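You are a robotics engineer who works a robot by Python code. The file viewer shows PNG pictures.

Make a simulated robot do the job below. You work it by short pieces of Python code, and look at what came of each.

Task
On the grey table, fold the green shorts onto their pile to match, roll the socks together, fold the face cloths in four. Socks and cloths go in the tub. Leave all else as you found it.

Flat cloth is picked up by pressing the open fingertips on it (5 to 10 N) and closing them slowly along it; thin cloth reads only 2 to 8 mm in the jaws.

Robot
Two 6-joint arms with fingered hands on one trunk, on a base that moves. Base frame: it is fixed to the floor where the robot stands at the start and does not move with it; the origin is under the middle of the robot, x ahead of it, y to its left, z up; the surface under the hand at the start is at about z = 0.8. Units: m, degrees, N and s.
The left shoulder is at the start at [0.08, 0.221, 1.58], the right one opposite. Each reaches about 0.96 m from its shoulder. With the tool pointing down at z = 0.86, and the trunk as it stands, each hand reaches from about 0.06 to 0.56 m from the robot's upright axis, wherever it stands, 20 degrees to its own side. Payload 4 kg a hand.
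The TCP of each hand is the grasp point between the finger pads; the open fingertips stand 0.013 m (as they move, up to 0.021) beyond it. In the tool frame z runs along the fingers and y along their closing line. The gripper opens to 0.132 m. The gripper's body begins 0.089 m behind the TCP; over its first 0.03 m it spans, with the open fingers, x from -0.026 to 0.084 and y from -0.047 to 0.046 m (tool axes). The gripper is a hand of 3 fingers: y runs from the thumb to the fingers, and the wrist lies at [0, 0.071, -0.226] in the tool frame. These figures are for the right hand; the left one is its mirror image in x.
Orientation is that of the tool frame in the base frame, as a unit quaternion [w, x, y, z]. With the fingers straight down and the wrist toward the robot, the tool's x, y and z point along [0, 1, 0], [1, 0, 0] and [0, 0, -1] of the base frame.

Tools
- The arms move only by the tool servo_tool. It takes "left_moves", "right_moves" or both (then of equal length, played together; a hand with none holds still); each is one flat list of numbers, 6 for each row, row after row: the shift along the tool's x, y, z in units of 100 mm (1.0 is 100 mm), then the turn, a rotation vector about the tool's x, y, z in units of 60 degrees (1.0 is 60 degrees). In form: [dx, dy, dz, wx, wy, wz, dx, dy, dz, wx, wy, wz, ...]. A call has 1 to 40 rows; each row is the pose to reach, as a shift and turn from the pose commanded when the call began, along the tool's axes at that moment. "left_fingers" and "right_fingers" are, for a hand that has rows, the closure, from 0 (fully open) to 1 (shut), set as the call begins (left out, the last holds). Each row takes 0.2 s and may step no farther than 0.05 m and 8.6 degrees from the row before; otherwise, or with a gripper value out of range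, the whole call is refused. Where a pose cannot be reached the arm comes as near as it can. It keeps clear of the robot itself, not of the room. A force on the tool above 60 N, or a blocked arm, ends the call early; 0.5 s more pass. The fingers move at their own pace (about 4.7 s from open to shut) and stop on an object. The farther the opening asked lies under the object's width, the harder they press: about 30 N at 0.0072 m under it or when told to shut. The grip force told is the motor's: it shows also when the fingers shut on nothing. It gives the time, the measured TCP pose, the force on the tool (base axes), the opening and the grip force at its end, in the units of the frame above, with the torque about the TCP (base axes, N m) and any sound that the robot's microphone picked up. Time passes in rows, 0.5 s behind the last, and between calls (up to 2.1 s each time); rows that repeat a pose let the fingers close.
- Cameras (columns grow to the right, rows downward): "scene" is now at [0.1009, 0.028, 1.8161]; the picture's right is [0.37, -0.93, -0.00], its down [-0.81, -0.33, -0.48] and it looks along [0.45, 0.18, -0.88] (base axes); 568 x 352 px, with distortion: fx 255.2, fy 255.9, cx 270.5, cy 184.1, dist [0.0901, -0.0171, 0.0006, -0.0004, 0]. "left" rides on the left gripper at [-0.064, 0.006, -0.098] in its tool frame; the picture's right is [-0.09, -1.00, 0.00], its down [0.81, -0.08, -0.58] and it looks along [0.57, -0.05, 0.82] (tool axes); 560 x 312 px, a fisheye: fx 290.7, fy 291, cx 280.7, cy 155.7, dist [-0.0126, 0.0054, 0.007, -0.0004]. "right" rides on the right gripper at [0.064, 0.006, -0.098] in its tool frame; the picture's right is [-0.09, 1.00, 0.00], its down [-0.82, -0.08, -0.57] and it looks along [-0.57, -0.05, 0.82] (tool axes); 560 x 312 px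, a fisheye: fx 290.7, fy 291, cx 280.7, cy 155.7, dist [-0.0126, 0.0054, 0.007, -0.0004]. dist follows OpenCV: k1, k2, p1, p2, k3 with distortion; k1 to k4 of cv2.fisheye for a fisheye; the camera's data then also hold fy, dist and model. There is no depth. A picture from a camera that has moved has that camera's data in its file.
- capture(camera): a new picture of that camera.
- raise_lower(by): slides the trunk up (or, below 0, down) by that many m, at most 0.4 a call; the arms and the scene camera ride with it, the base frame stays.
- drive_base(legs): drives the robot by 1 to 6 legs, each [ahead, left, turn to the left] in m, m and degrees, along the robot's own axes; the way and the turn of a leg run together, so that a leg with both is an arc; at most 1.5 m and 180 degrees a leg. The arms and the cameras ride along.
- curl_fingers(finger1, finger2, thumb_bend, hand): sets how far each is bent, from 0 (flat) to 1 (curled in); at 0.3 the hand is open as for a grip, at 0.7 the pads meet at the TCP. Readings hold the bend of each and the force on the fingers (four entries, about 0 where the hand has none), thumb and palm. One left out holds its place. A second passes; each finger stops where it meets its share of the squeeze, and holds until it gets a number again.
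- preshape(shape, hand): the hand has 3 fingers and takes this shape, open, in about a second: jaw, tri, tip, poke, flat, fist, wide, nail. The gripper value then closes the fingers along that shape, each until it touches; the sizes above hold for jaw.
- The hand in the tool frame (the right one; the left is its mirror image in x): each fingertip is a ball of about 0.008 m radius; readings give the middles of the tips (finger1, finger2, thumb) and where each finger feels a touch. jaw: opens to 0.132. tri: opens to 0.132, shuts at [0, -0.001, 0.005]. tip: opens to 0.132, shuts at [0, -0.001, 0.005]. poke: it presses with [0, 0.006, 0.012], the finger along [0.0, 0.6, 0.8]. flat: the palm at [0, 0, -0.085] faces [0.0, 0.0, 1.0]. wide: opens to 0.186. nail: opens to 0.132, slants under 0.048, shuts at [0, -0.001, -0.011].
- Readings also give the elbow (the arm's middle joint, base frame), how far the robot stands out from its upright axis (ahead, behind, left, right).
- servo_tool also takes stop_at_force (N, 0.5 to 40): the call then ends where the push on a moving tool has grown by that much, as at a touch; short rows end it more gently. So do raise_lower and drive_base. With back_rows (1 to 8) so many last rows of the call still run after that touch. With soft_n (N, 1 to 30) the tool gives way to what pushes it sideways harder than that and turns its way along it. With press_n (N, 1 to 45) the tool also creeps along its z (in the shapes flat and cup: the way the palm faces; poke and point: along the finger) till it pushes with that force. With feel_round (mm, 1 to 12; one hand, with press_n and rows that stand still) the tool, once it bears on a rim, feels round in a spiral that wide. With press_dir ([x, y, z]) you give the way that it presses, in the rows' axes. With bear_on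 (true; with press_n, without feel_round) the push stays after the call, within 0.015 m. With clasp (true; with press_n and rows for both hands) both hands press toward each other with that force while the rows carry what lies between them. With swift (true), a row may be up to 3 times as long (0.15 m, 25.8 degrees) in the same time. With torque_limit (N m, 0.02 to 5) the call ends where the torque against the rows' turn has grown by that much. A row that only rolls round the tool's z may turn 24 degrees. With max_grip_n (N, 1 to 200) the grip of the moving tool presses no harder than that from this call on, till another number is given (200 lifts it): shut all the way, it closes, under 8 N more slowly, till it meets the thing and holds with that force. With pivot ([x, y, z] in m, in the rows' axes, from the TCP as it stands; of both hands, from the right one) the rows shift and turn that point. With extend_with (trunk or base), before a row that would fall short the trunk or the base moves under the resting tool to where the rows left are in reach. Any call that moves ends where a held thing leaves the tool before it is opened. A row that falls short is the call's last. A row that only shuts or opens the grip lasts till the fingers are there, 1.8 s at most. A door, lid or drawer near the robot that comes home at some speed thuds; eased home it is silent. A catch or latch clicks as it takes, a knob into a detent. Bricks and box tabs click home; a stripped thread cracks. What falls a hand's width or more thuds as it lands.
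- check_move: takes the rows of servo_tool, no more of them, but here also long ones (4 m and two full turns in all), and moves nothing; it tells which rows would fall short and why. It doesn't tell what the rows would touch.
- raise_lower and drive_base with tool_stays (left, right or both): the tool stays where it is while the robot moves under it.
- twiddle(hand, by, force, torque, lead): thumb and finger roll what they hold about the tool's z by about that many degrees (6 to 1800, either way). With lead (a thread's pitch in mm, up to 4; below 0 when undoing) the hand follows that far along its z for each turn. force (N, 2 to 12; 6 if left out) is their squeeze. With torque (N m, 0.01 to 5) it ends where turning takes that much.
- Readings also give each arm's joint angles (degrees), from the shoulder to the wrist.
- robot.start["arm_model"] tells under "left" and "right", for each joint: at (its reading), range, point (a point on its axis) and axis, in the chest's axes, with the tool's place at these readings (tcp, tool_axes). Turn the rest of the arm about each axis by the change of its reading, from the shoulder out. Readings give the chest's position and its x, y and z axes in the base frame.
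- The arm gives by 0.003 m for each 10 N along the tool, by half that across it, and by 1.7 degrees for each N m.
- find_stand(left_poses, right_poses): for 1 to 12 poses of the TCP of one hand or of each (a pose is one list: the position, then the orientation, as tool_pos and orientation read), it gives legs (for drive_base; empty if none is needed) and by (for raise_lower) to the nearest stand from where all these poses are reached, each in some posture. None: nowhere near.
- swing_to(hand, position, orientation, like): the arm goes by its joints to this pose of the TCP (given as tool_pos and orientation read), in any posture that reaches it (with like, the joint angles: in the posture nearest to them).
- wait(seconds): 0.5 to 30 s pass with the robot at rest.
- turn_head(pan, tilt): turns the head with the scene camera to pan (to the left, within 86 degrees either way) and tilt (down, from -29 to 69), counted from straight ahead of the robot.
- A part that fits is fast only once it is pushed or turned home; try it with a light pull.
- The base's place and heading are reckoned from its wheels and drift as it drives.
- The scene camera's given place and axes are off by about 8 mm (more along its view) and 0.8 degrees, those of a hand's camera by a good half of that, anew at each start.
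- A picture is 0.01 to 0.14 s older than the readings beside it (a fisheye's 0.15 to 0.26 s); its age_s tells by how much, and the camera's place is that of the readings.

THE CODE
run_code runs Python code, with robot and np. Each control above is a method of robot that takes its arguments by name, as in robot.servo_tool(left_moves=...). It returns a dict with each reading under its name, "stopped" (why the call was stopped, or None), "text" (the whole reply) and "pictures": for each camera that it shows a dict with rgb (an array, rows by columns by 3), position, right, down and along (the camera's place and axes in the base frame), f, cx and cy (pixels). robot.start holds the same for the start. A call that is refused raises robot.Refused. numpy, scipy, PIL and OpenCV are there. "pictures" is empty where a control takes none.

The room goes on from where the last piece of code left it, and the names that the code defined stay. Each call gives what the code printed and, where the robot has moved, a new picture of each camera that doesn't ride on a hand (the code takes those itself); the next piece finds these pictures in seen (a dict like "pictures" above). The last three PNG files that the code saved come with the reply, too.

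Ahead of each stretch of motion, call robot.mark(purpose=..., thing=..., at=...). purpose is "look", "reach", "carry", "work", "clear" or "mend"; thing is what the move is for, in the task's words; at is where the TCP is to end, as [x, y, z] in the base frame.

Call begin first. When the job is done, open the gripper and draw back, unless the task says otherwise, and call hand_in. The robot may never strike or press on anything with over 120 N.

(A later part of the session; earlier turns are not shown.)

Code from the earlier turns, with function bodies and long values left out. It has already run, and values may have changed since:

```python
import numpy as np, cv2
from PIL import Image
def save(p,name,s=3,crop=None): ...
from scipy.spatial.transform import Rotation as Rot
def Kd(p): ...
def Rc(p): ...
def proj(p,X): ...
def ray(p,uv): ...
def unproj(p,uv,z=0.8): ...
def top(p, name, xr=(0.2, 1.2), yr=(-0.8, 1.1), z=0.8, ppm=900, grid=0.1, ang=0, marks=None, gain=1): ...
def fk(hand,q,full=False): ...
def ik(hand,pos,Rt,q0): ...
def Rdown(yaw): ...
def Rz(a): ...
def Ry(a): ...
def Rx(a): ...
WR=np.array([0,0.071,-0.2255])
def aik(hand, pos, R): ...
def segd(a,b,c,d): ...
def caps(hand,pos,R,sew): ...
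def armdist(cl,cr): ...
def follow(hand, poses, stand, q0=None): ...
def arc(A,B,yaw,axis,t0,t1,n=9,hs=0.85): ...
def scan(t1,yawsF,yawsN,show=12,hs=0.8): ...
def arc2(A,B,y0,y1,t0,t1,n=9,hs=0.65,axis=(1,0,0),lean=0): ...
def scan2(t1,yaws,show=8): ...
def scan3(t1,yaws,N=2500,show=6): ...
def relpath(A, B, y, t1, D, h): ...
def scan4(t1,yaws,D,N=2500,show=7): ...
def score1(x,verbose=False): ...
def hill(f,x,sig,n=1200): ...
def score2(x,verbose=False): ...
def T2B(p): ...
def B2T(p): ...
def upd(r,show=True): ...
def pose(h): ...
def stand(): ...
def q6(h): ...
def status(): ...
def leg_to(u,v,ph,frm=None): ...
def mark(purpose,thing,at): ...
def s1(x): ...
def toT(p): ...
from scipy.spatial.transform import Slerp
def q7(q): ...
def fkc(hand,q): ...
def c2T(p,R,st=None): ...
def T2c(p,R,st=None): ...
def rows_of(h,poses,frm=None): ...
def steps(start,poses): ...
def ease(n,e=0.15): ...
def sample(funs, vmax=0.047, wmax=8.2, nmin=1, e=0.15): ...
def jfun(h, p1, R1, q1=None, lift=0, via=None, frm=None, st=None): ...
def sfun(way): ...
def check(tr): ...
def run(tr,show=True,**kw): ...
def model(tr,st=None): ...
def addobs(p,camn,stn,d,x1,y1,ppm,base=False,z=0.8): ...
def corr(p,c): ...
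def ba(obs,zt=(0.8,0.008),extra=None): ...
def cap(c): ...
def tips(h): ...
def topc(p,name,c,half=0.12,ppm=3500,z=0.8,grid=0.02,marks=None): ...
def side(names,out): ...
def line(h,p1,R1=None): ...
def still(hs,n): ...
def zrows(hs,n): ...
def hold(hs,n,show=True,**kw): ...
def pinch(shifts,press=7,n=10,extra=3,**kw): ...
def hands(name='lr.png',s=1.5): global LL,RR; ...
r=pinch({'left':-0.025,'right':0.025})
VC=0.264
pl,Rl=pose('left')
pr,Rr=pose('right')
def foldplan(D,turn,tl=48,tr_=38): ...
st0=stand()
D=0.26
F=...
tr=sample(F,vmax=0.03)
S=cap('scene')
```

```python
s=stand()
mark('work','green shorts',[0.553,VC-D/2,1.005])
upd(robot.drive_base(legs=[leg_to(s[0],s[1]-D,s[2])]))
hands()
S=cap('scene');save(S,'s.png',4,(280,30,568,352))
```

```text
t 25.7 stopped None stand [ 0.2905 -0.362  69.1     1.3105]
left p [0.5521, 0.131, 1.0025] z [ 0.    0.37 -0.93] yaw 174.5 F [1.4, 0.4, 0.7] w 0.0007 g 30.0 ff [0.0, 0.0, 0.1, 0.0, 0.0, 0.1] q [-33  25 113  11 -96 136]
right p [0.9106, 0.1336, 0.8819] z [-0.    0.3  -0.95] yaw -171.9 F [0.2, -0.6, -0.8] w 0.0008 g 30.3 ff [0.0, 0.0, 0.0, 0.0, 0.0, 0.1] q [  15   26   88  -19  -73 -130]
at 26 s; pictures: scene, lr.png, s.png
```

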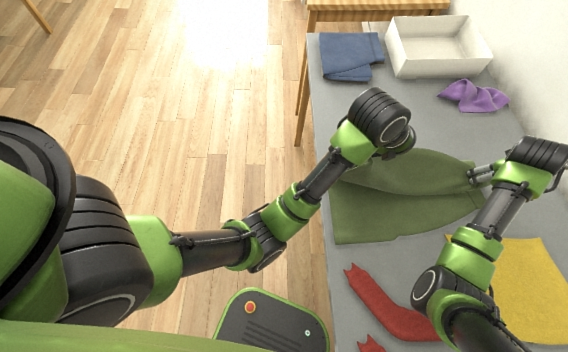

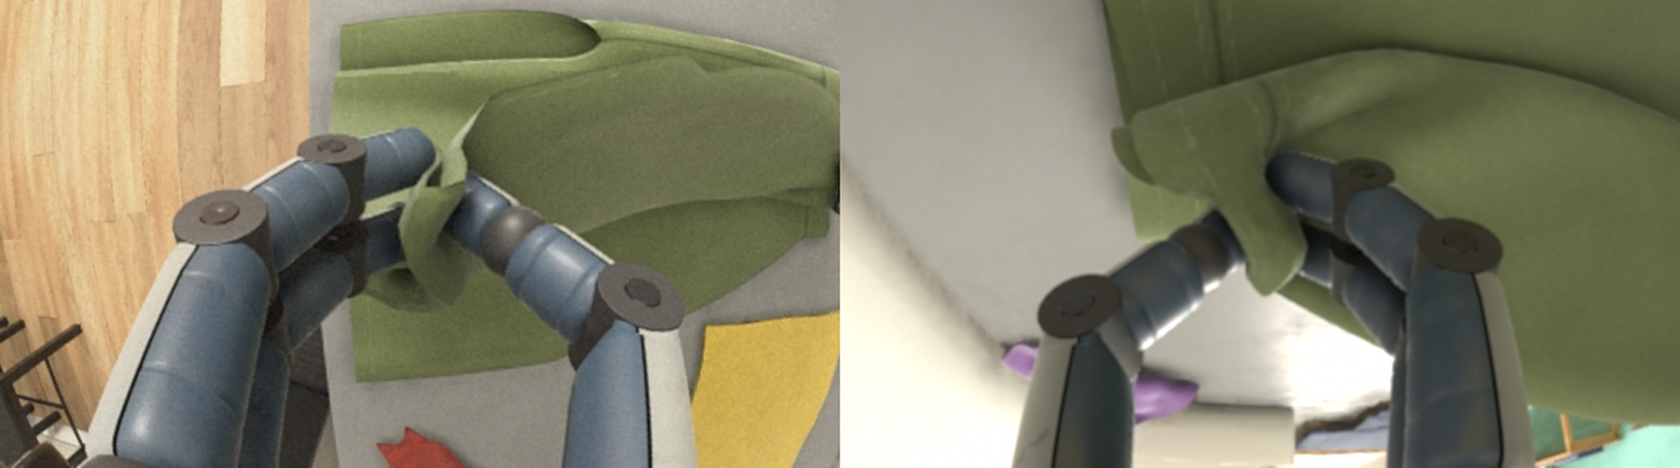

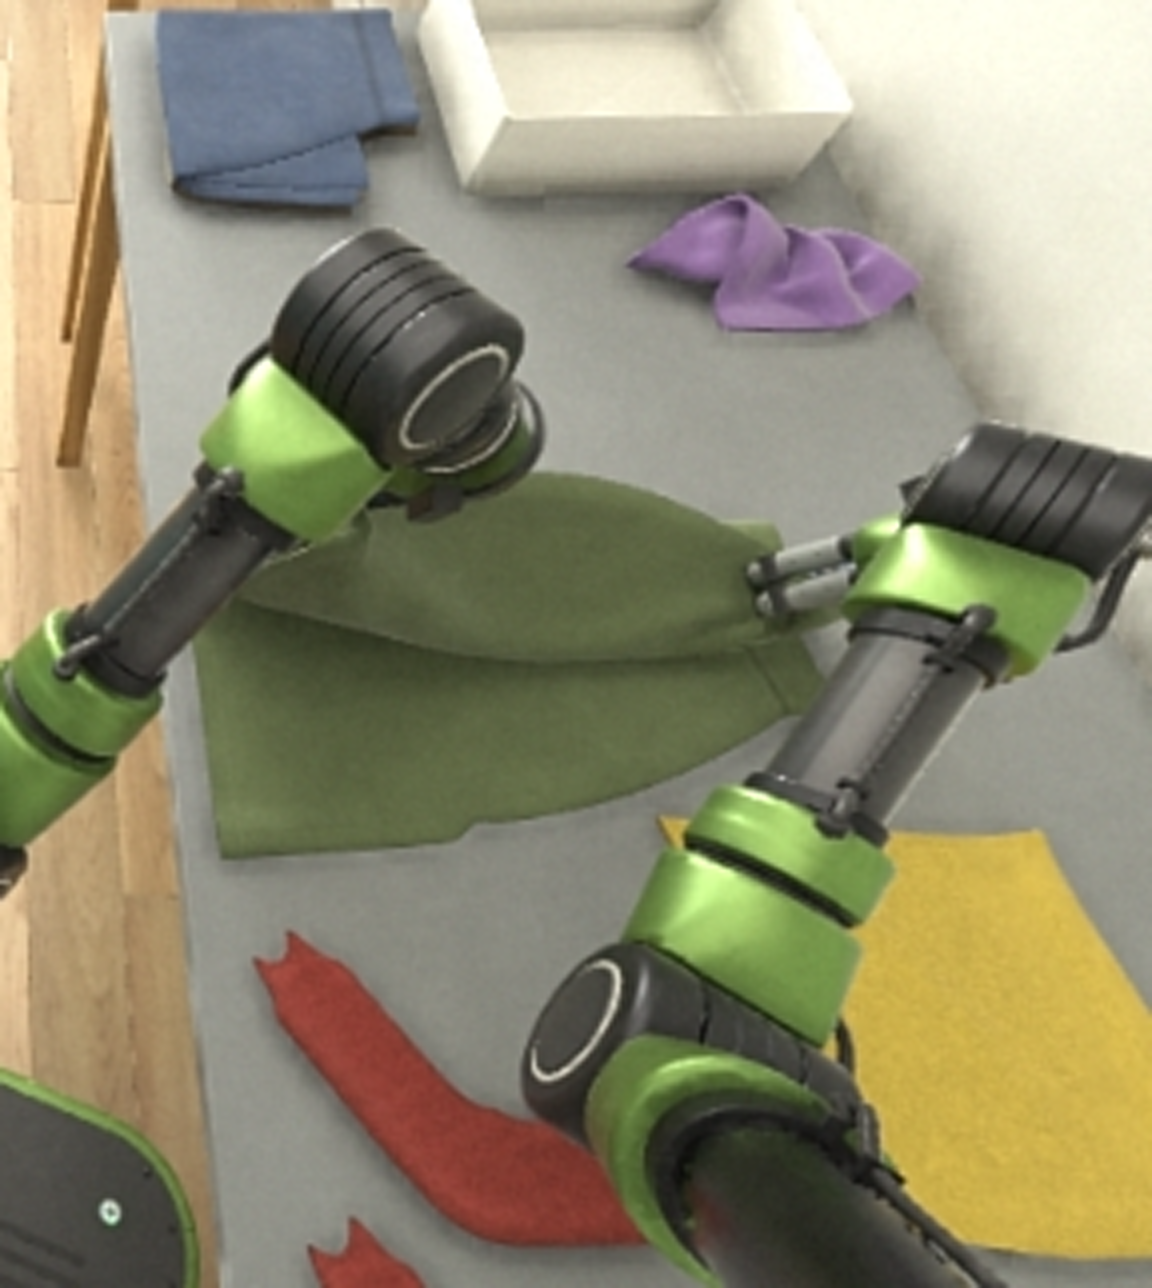

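```python
pl1,Rl1=pose('left');pr1,Rr1=pose('right')
def lay(tl,tr_,zl=0.845,zr=0.86,yl=0):
    return {'left':sfun([(pl1,Rl1),([0.552,0.055,0.965],Rz(yl*.4)@Rx((tl-22)*0.45)@Rl1),([0.552,0.0,0.90],Rz(yl*.8)@Rx((tl-22)*0.8)@Rl1),([0.552,-0.02,zl],Rz(yl)@Rx(tl-22)@Rl1)]),
     'right':sfun([(pr1,Rr1),([0.913,0.125,0.885],Rx((tr_-18)*0.45)@Rr1),([0.913,0.112,0.875],Rx((tr_-18)*0.8)@Rr1),([0.913,0.103,zr],Rx(tr_-18)@Rr1)])}
for tl,tr_ in((60,60),(70,65),(80,75)):
  for yl in(0,-10):
    tr=sample(lay(tl,tr_,yl=yl),vmax=0.03);print(tl,tr_,yl);model(tr);check(tr)
    for h in tr:
        p,R=tr[h][-1];print(h,'wrist',p+R@WR,'cam',p+R@np.array([0.084 if h=='right' else -0.084,0,-0.11]))
```

```text
60 60 0
left 9 margin 11.0 (array([-69.,  -2., 103., -48., -94., 135.]), array([-36.,  23., 120.,   7., -57., 161.])) zmin 0.845
right 9 margin 24.0 (array([  17.,    6.,   89.,  -17.,  -70., -132.]), array([  28.,   25.,   97.,   15.,  -29., -126.])) zmin 0.86
armdist 0.031
check: every row is in reach
left fingertips at the last pose, as now bent (base frame): [[0.542, 0.1, 0.853], [0.543, 0.088, 0.832], [0.558, 0.095, 0.842]]
right fingertips at the last pose, as now bent (base frame): [[0.866, 0.278, 0.846], [0.86, 0.289, 0.866], [0.876, 0.285, 0.859]]
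left wrist [ 0.4814 -0.2116  0.9641] cam [ 0.5607 -0.0735  0.9723]
right wrist [ 0.8435 -0.0972  0.9647] cam [ 0.9256 -0.0339  0.8436]
60 60 -10
left 9 margin 21.2 (array([-66.,  -7., 108., -39., -94., 133.]), array([-36.,  22., 121.,   8., -49., 150.])) zmin 0.845
right 9 margin 24.0 (array([  17.,    6.,   89.,  -17.,  -70., -132.]), array([  28.,   25.,   97.,   15.,  -29., -126.])) zmin 0.86
armdist 0.064
check: every row is in reach
left fingertips at the last pose, as now bent (base frame): [[0.544, 0.101, 0.853], [0.542, 0.089, 0.832], [0.559, 0.093, 0.842]]
right fingertips at the last pose, as now bent (base frame): [[0.866, 0.278, 0.846], [0.86, 0.289, 0.866], [0.876, 0.285, 0.859]]
left wrist [ 0.4492 -0.1965  0.9641] cam [ 0.5513 -0.0742  0.9723]
right wrist [ 0.8435 -0.0972  0.9647] cam [ 0.9256 -0.0339  0.8436]
70 65 0
left 9 margin 4.5 (array([-72.,  -2.,  97., -62., -93., 134.]), array([-37.,  22., 120.,   6., -55., 167.])) zmin 0.845
right 9 margin 18.4 (array([  17.,    5.,   90.,  -17.,  -70., -137.]), array([  29.,   24.,   97.,   24.,  -23., -125.])) zmin 0.86
armdist 0.018
check: every row is in reach
left fingertips at the last pose, as now bent (base frame): [[0.542, 0.099, 0.855], [0.542, 0.091, 0.832], [0.558, 0.095, 0.843]]
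right fingertips at the last pose, as now bent (base frame): [[0.866, 0.279, 0.846], [0.86, 0.289, 0.867], [0.876, 0.285, 0.859]]
left wrist [ 0.4814 -0.2294  0.929 ] cam [ 0.5607 -0.0948  0.9611]
right wrist [ 0.8435 -0.1056  0.9469] cam [ 0.9256 -0.0319  0.8318]
70 65 -10
left 9 margin 13.0 (array([-69.,  -7., 103., -56., -93., 132.]), array([-36.,  22., 121.,   7., -44., 159.])) zmin 0.845
right 9 margin 18.4 (array([  17.,    5.,   90.,  -17.,  -70., -137.]), array([  29.,   24.,   97.,   24.,  -23., -125.])) zmin 0.86
armdist 0.054
check: every row is in reach
left fingertips at the last pose, as now bent (base frame): [[0.544, 0.099, 0.855], [0.542, 0.091, 0.832], [0.559, 0.093, 0.843]]
right fingertips at the last pose, as now bent (base frame): [[0.866, 0.279, 0.846], [0.86, 0.289, 0.867], [0.876, 0.285, 0.859]]
left wrist [ 0.4461 -0.214   0.929 ] cam [ 0.5476 -0.0952  0.9611]
right wrist [ 0.8435 -0.1056  0.9469] cam [ 0.9256 -0.0319  0.8318]
80 75 0
left 9 margin -2.6 (array([-73.,  -2.,  91., -76., -93., 134.]), array([-37.,  22., 120.,   6., -54., 175.])) zmin 0.845
right 9 margin 8.6 (array([  17.,    4.,   87.,  -16.,  -69., -163.]), array([  31.,   24.,   97.,   57.,  -14., -125.])) zmin 0.86
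armdist 0.016
check: left hand would fall short: row 9 (row 9: joint 6 at its end (1 is at the shoulder); short by 0.005 m and 1.0 degrees; another posture of the arm reaches the last pose; with extend_with the robot looks for a place from which the rows are in reach)
left fingertips at the last pose, as now bent (base frame): [[0.543, 0.097, 0.856], [0.542, 0.093, 0.833], [0.558, 0.096, 0.843]]
right fingertips at the last pose, as now bent (base frame): [[0.865, 0.281, 0.846], [0.86, 0.287, 0.869], [0.876, 0.285, 0.86]]
left wrist [ 0.4814 -0.2408  0.8914] cam [ 0.5607 -0.1139  0.9463]
right wrist [ 0.8435 -0.1175  0.9093] cam [ 0.9256 -0.0249  0.8088]
80 75 -10
left 9 margin 1.8 (array([-71.,  -7.,  97., -74., -93., 131.]), array([-37.,  22., 121.,   6., -42., 170.])) zmin 0.845
right 9 margin 8.6 (array([  17.,    4.,   87.,  -17.,  -69., -163.]), array([  31.,   24.,   97.,   57.,  -14., -125.])) zmin 0.86
armdist 0.05
check: every row is in reach
left fingertips at the last pose, as now bent (base frame): [[0.544, 0.098, 0.856], [0.542, 0.093, 0.833], [0.558, 0.094, 0.843]]
right fingertips at the last pose, as now bent (base frame): [[0.865, 0.281, 0.846], [0.86, 0.287, 0.869], [0.876, 0.285, 0.86]]
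left wrist [ 0.4441 -0.2252  0.8914] cam [ 0.5443 -0.1139  0.9463]
right wrist [ 0.8435 -0.1175  0.9093] cam [ 0.9256 -0.0249  0.8088]
at 26 s; pictures: scene
```

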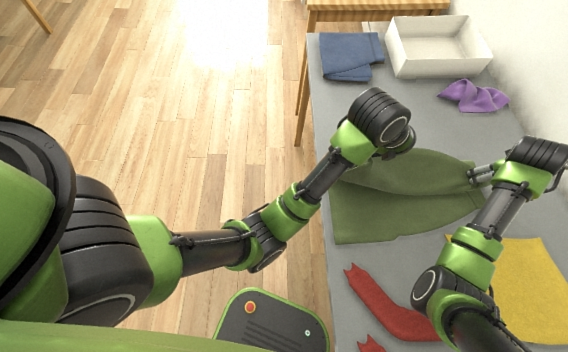

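```python
tl,tr_,yl=74,68,-10
F={'left':sfun([(pl1,Rl1),([0.552,0.06,0.965],Rz(yl*.4)@Rx((tl-22)*0.45)@Rl1),([0.552,0.008,0.905],Rz(yl*.8)@Rx((tl-22)*0.8)@Rl1),([0.552,-0.012,0.848],Rz(yl)@Rx(tl-22)@Rl1)]),
   'right':sfun([(pr1,Rr1),([0.913,0.128,0.885],Rx((tr_-18)*0.45)@Rr1),([0.913,0.117,0.876],Rx((tr_-18)*0.8)@Rr1),([0.913,0.111,0.865],Rx(tr_-18)@Rr1)])}
tr=sample(F,vmax=0.03,wmax=6.5)
mark('work','green shorts',[0.552,-0.012,0.848])
run(tr);hands()
S=cap('scene');save(S,'s.png',5,(300,80,568,300))
top(S,'t.png',xr=(0.42,1.1),yr=(-0.2,0.45),ppm=1400,grid=0.05,z=0.805)
```

```text
t 29.1 stopped None stand [ 0.2905 -0.362  69.1     1.3105]
left p [0.5523, -0.012, 0.8479] z [ 0.17  0.95 -0.28] yaw 168.1 F [1.5, 0.1, 1.3] w 0.0006 g 29.5 ff [0.0, 0.0, 0.0, 0.0, 0.1, 0.0] q [-69  -8 102 -62 -42 162]
right p [0.9131, 0.1103, 0.8653] z [ 0.    0.93 -0.38] yaw -176.8 F [0.9, -3.3, -1.4] w 0.0008 g 30.1 ff [0.1, 0.0, 0.0, 0.0, 0.0, 0.0] q [  28    5   92   27  -20 -138]
10 rows; ["left joints allow a turn about the tool's z of: [120.0, 0.0]", "right joints allow a turn about the tool's z of: [330.0, 0.0]"]
at 29 s; pictures: scene, lr.png, s.png, t.png
```

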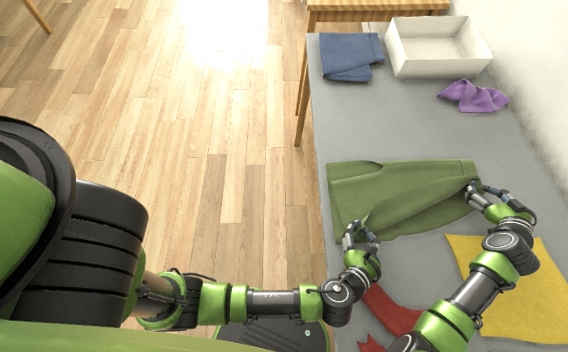

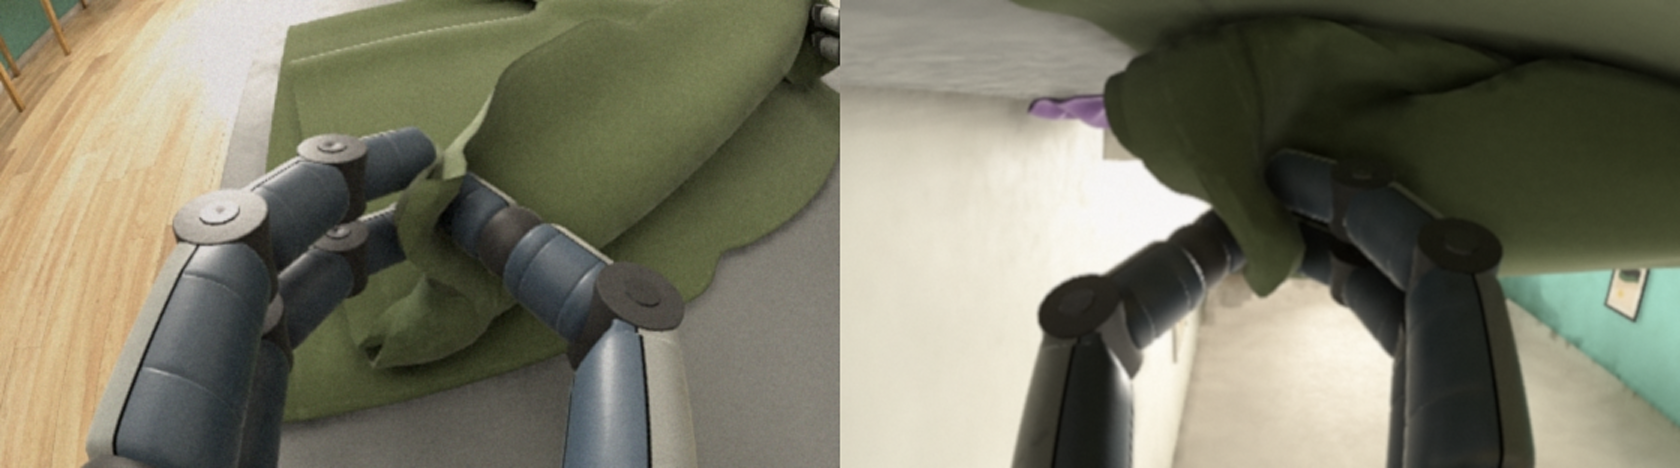

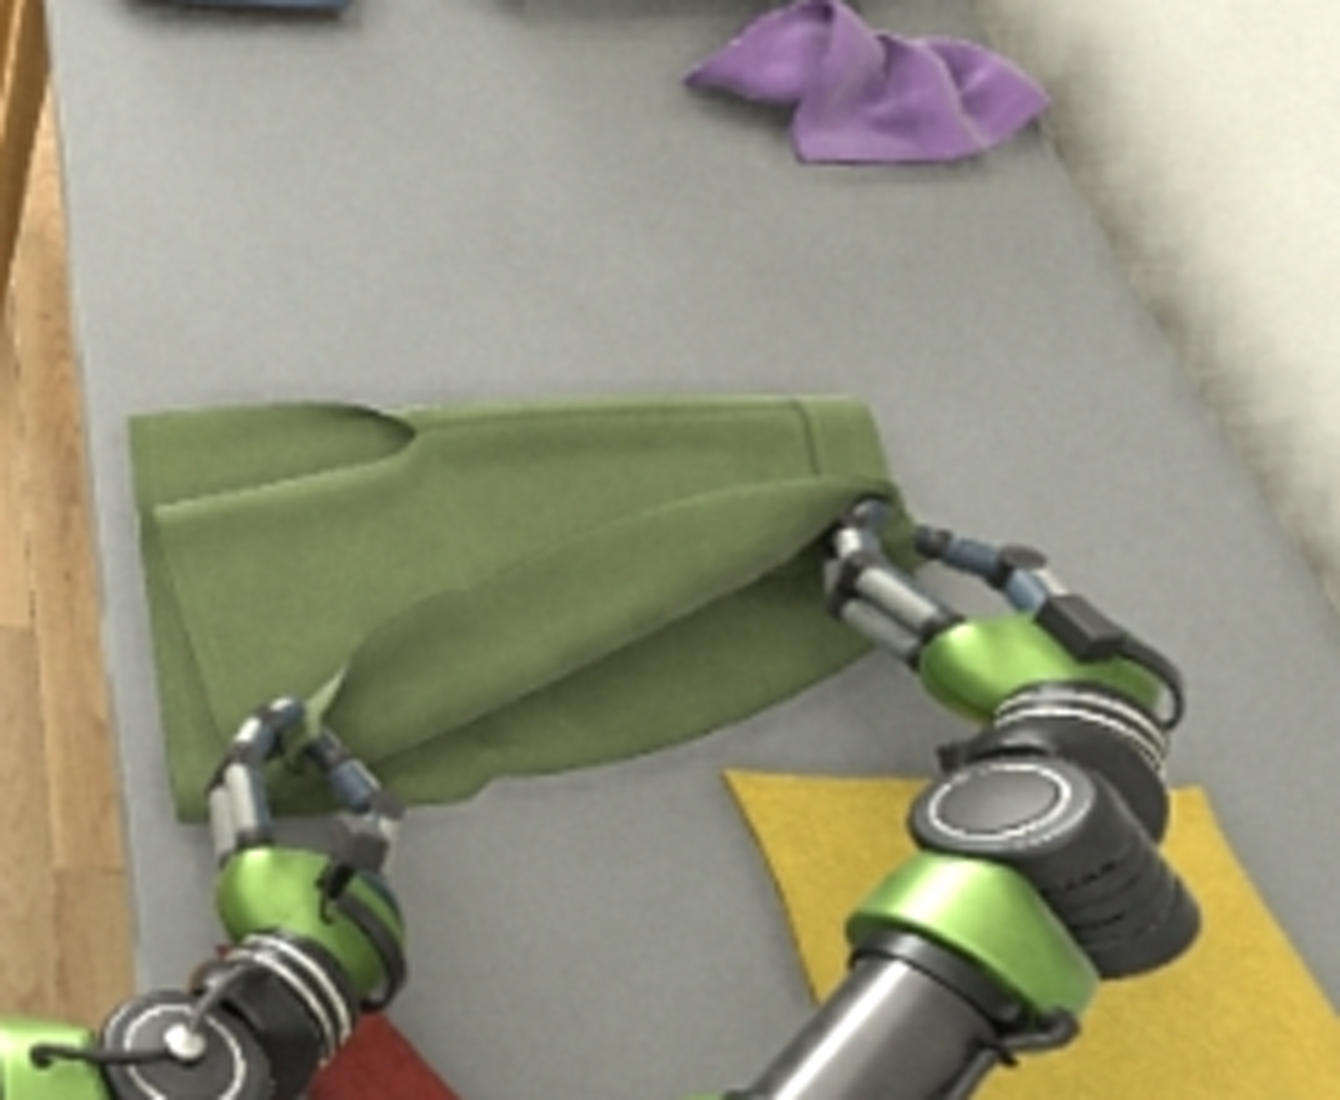

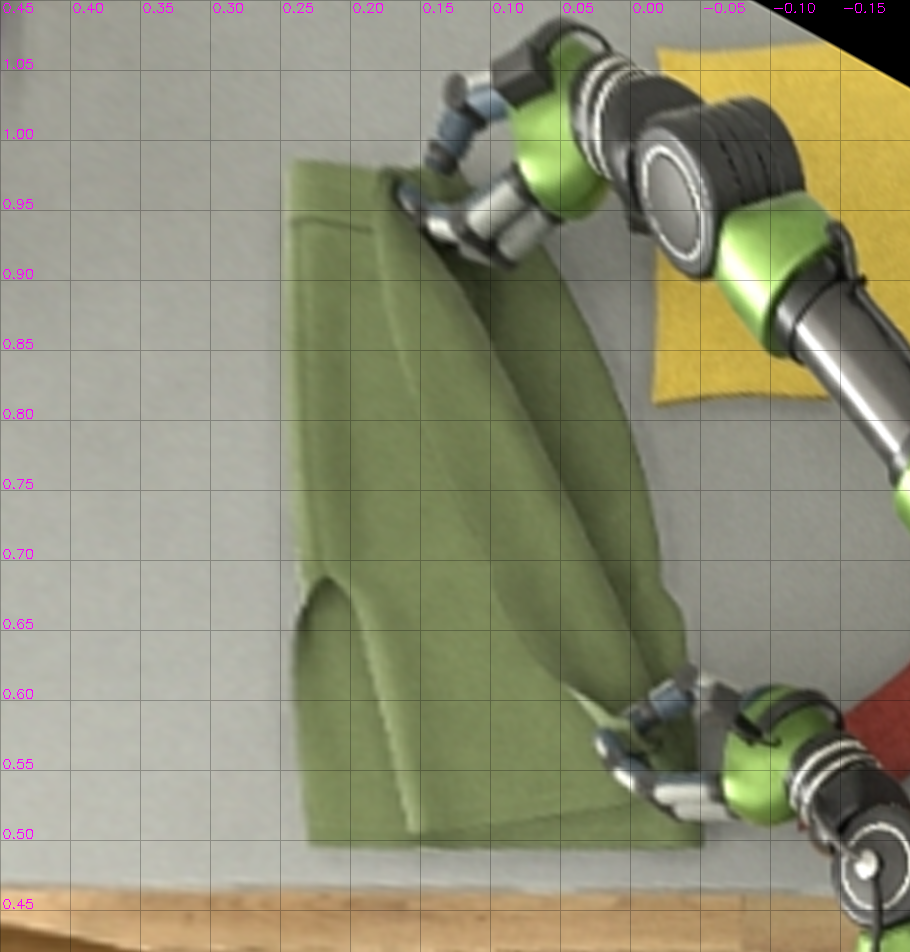

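```python
pl2,Rl2=pose('left');pr2,Rr2=pose('right')
F={'left':sfun([(pl2,Rl2),([0.552,0.05,0.93],Rl2),([0.55,0.15,1.005],Rl2),([0.548,0.265,1.035],Rl2)]),
   'right':sfun([(pr2,Rr2),([0.913,0.15,0.895],Rr2),([0.913,0.205,0.92],Rr2),([0.913,0.27,0.925],Rr2)])}
tr=sample(F,vmax=0.04);model(tr);r=check(tr)
if 'every row' in r['text']:
    mark('mend','green shorts',[0.548,0.265,1.035])
    run(tr);hands()
    S=cap('scene');save(S,'s.png',5,(300,80,568,300))
    top(S,'t.png',xr=(0.42,1.1),yr=(-0.2,0.45),ppm=1400,grid=0.05,z=0.805)
```

```text
left 10 margin 15.9 (array([-67.,  -8., 104., -57., -49.,  93.]), array([-29.,  13., 118.,   3., -42., 156.])) zmin 0.867
right 10 margin 15.8 (array([  16.,    6.,   75.,  -11.,  -24., -135.]), array([  28.,   24.,   91.,   24.,  -21., -100.])) zmin 0.872
armdist 0.064
check: every row is in reach
left fingertips at the last pose, as now bent (base frame): [[0.482, 0.376, 1.046], [0.48, 0.37, 1.023], [0.496, 0.371, 1.034]]
right fingertips at the last pose, as now bent (base frame): [[0.832, 0.444, 0.911], [0.826, 0.453, 0.933], [0.842, 0.449, 0.924]]
t 32.5 stopped None stand [ 0.2905 -0.362  69.1     1.3104]
left p [0.5472, 0.2644, 1.0352] z [ 0.17  0.95 -0.28] yaw 168.3 F [2.4, 0.4, 0.2] w 0.0006 g 29.9 ff [0.0, 0.0, 0.0, 0.0, 0.1, 0.0] q [-29  12 110   3 -49  94]
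right p [0.9128, 0.2706, 0.9254] z [ 0.    0.93 -0.38] yaw -176.8 F [1.6, -2.6, -1.3] w 0.0008 g 30.4 ff [0.0, 0.0, 0.0, 0.0, 0.0, 0.1] q [  15   24   76  -11  -22 -100]
10 rows; ["left joints allow a turn about the tool's z of: [300.0, -30.0]", "right joints allow a turn about the tool's z of: [320.0, -10.0]"]
at 33 s; pictures: scene, lr.png, s.png, t.png
```

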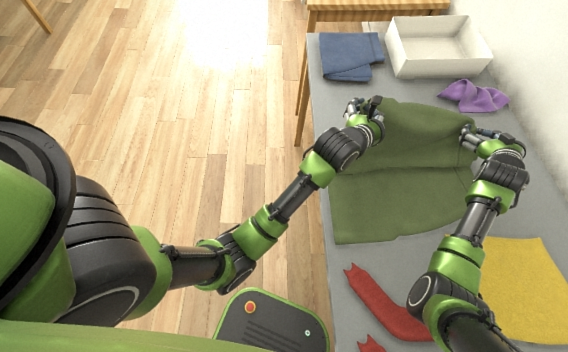

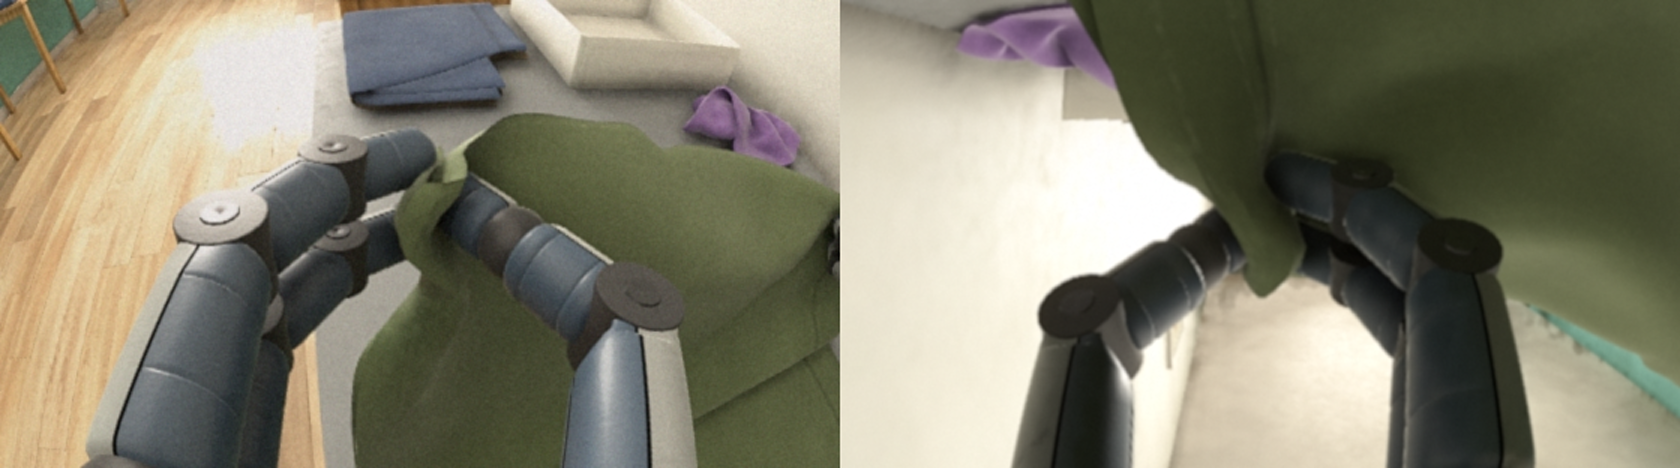

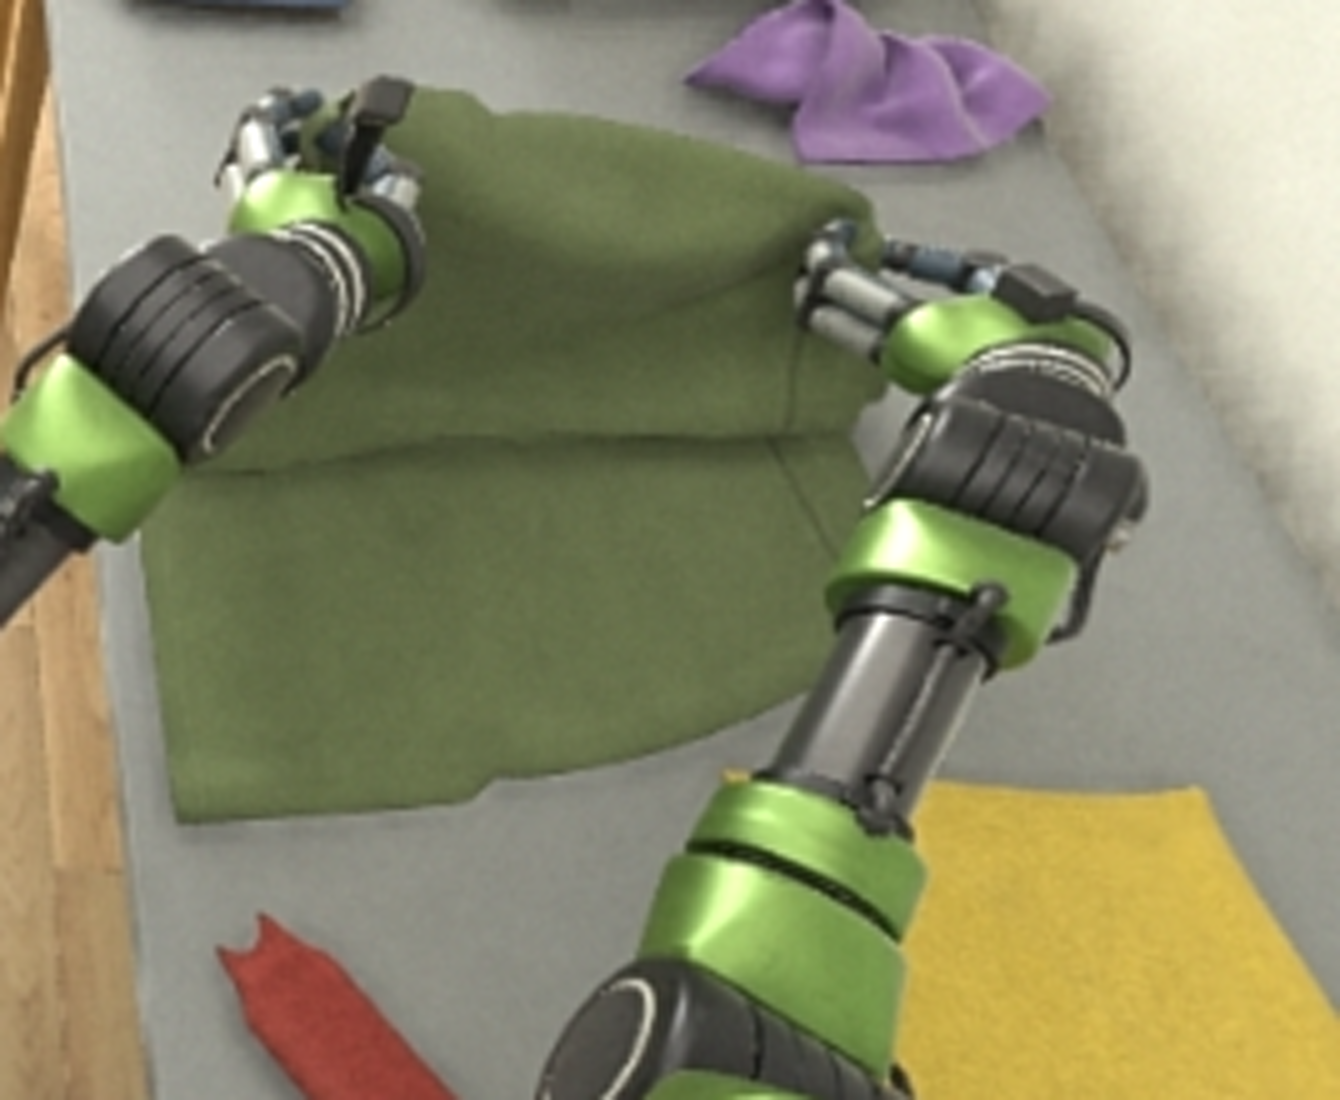

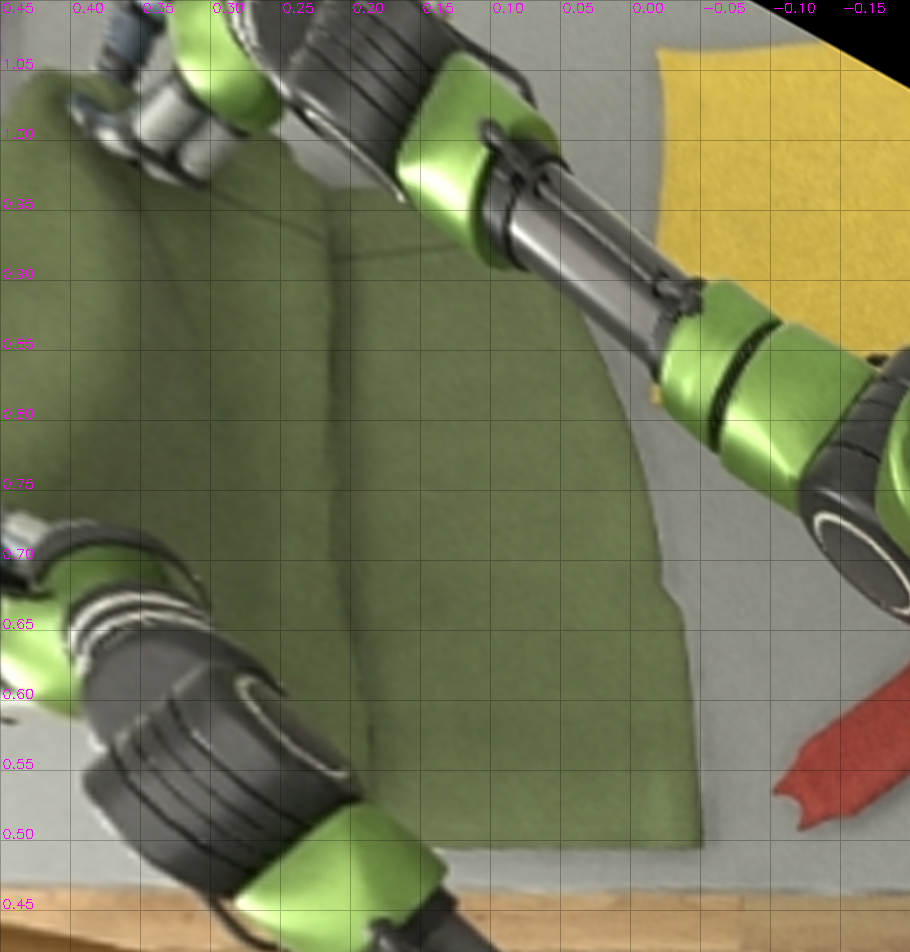

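```python
tr=sample({'left':line('left',[0.548,0.35,1.08]),'right':line('right',[0.913,0.325,0.96])},vmax=0.03);model(tr)
mark('mend','green shorts',[0.548,0.35,1.08])
run(tr);hands()
S=cap('scene');save(S,'s.png',5,(300,60,568,280))
top(S,'t.png',xr=(0.42,1.1),yr=(-0.2,0.45),ppm=1400,grid=0.05,z=0.805)
```

```text
left 4 margin 39.2 (array([-27.,  15., 101.,   5., -52.,  86.]), array([-21.,  24., 108.,  12., -49.,  92.])) zmin 1.045
right 4 margin 16.5 (array([ 12.,  26.,  67., -19., -23., -98.]), array([ 15.,  33.,  73., -13., -22., -92.])) zmin 0.933
armdist 0.218
t 34.4 stopped None stand [ 0.2905 -0.362  69.1     1.3105]
left p [0.5482, 0.35, 1.0807] z [ 0.17  0.95 -0.28] yaw 168.3 F [2.3, 0.1, 0.3] w 0.0006 g 30.4 ff [0.0, 0.1, 0.0, 0.0, 0.0, 0.0] q [-21  24 102  12 -52  86]
right p [0.9127, 0.3256, 0.96] z [ 0.    0.92 -0.38] yaw -176.9 F [1.7, -2.2, -1.6] w 0.0008 g 29.8 ff [0.0, 0.0, 0.0, 0.0, 0.1, 0.0] q [ 12  32  68 -19 -23 -92]
4 rows; ["left joints allow a turn about the tool's z of: [290.0, -40.0]", "right joints allow a turn about the tool's z of: [320.0, -10.0]"]
at 36 s; pictures: scene, lr.png, s.png, t.png
```

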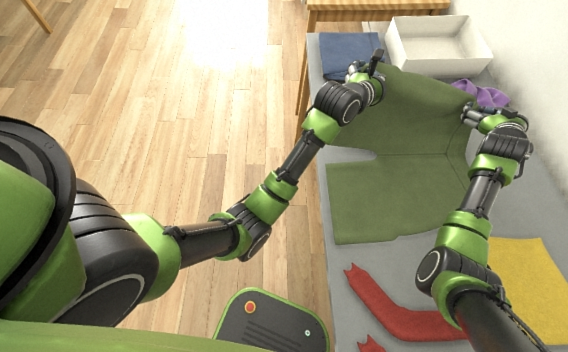

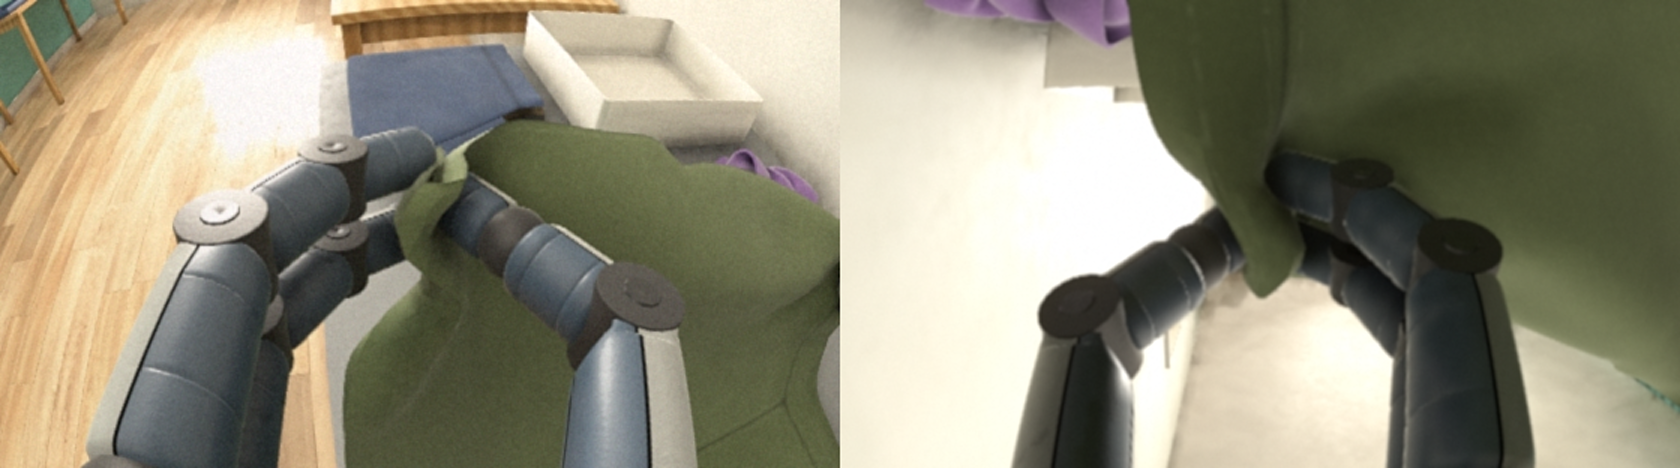

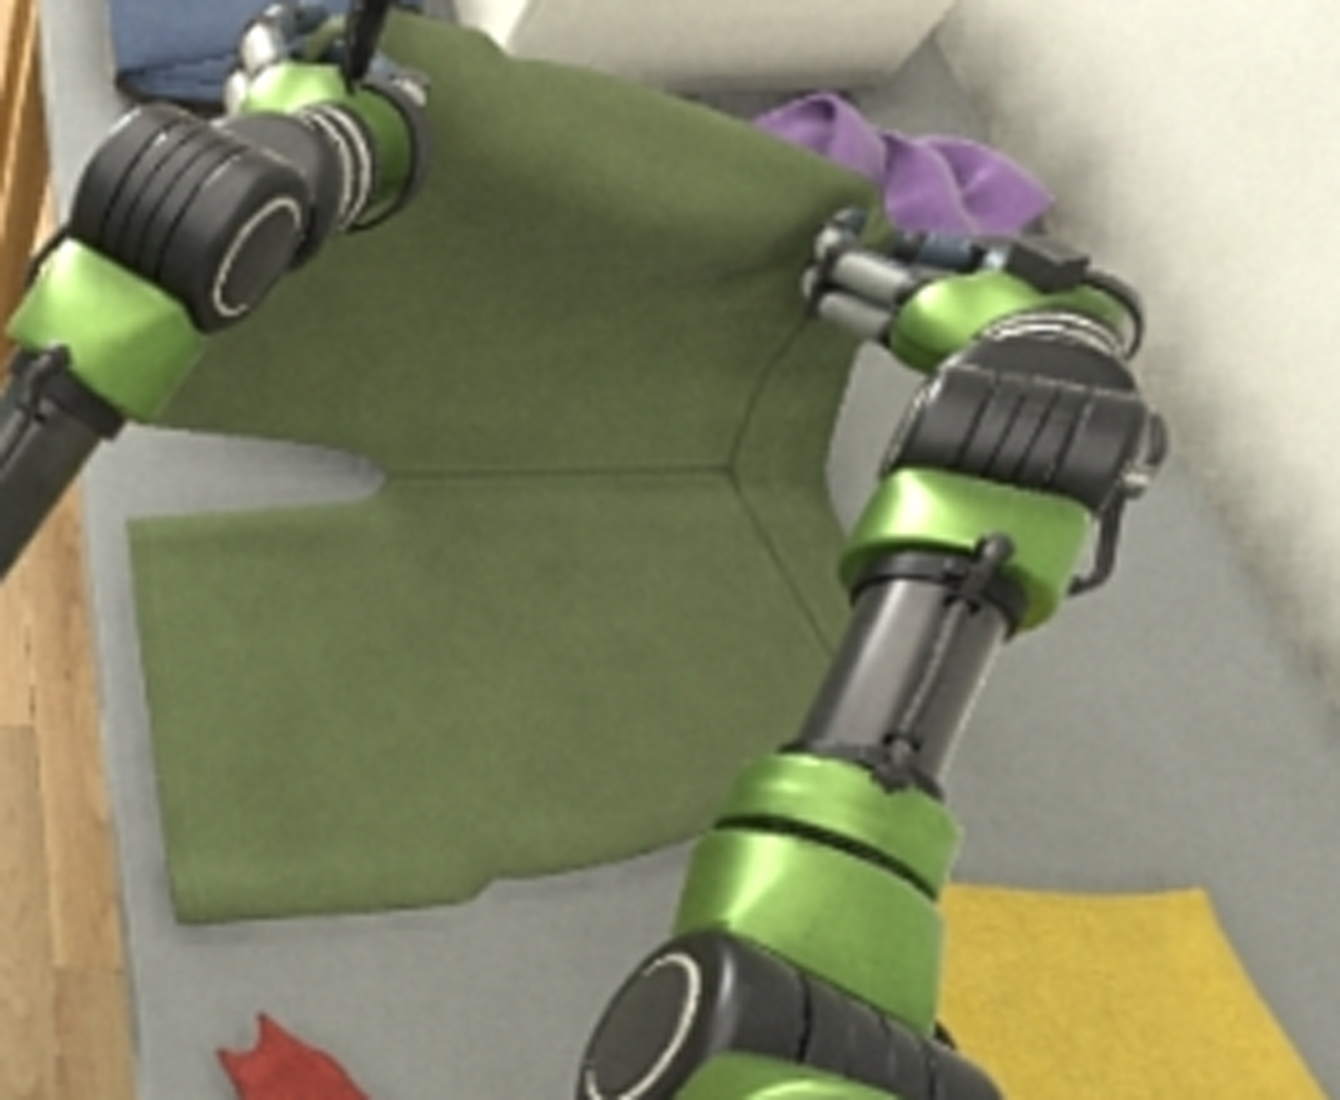

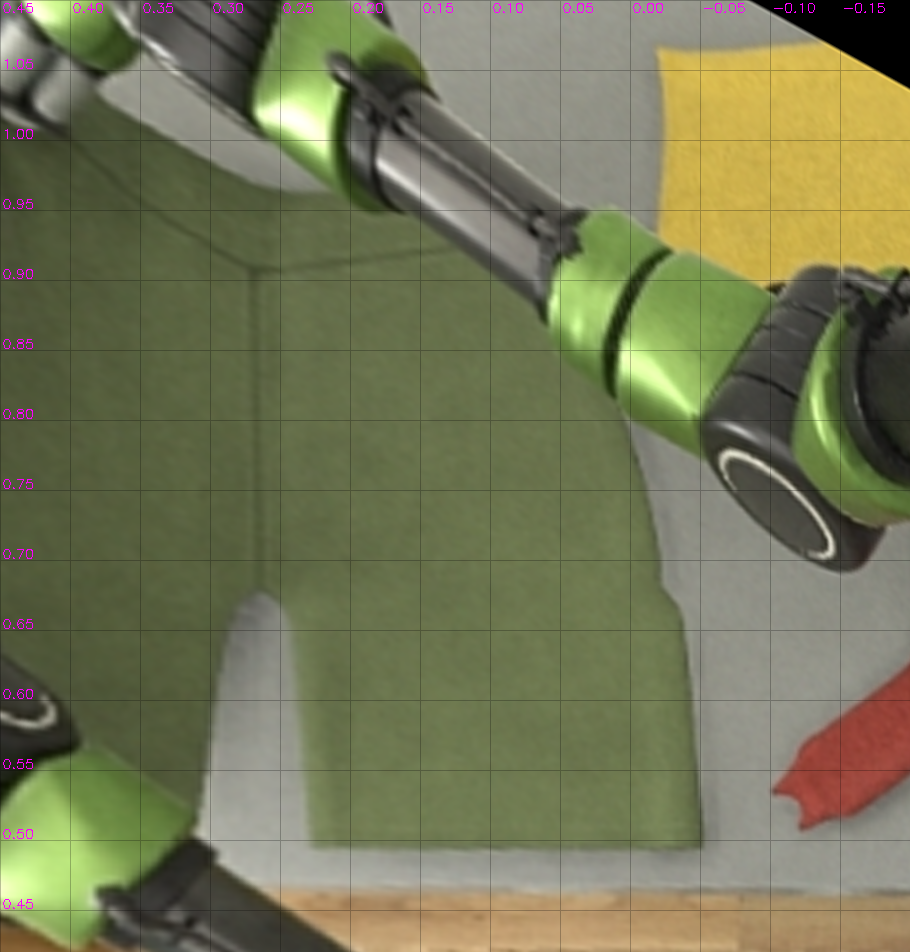

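```python
pl3,Rl3=pose('left');pr3,Rr3=pose('right')
Rle=Rz(-10)@Rx(81-22)@Rl1;Rre=Rx(70-18)@Rr1
mid=lambda A,B,s:Slerp([0,1],Rot.from_matrix([A,B]))(s).as_matrix()
F={'left':sfun([(pl3,Rl3),([0.546,0.285,1.085],mid(Rl3,Rle,.3)),([0.545,0.235,1.045],mid(Rl3,Rle,.6)),([0.545,0.17,0.975],Rle),([0.545,0.108,0.908],Rle),([0.545,0.048,0.845],Rle)]),
   'right':sfun([(pr3,Rr3),([0.913,0.285,0.963],mid(Rr3,Rre,.3)),([0.913,0.245,0.937],mid(Rr3,Rre,.6)),([0.913,0.2,0.897],Rre),([0.913,0.172,0.872],Rre),([0.913,0.162,0.864],Rre)])}
tr=sample(F,vmax=0.028);model(tr);r=check(tr)
if 'every row' in r['text']:
    mark('work','green shorts',[0.545,0.048,0.845])
    run(tr);hands()
    S=cap('scene');save(S,'s.png',5,(300,80,568,300))
    top(S,'t.png',xr=(0.42,1.1),yr=(-0.2,0.45),ppm=1400,grid=0.05,z=0.805)
```

```text
left 16 margin 6.2 (array([-59.,  -8.,  96., -71., -53.,  87.]), array([-22.,  23., 113.,  11., -28., 166.])) zmin 0.845
right 16 margin 9.7 (array([  13.,   11.,   69.,  -18.,  -25., -130.]), array([ 24.,  32.,  83.,  20., -15., -93.])) zmin 0.864
armdist 0.102
check: every row is in reach
left fingertips at the last pose, as now bent (base frame): [[0.522, 0.163, 0.856], [0.521, 0.159, 0.832], [0.537, 0.159, 0.843]]
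right fingertips at the last pose, as now bent (base frame): [[0.854, 0.337, 0.849], [0.849, 0.346, 0.871], [0.864, 0.343, 0.863]]
t 39.7 stopped None stand [ 0.2905 -0.362  69.1     1.3105]
left p [0.5453, 0.0478, 0.8444] z [ 0.17  0.97 -0.16] yaw 169.1 F [2.6, 0.8, 1.8] w 0.0007 g 30.2 ff [0.0, 0.0, 0.0, 0.0, 0.0, 0.1] q [-60  -8  97 -72 -31 166]
right p [0.9132, 0.1612, 0.8632] z [-0.01  0.94 -0.35] yaw -176.7 F [0.8, -2.5, -2.1] w 0.0008 g 30.3 ff [0.0, 0.1, 0.1, 0.0, 0.0, 0.1] q [  24   10   84   20  -15 -130]
16 rows; ["left joints allow a turn about the tool's z of: [170.0, 0.0]", "right joints allow a turn about the tool's z of: [330.0, 0.0]"]
at 40 s; pictures: scene, lr.png, s.png, t.png
```

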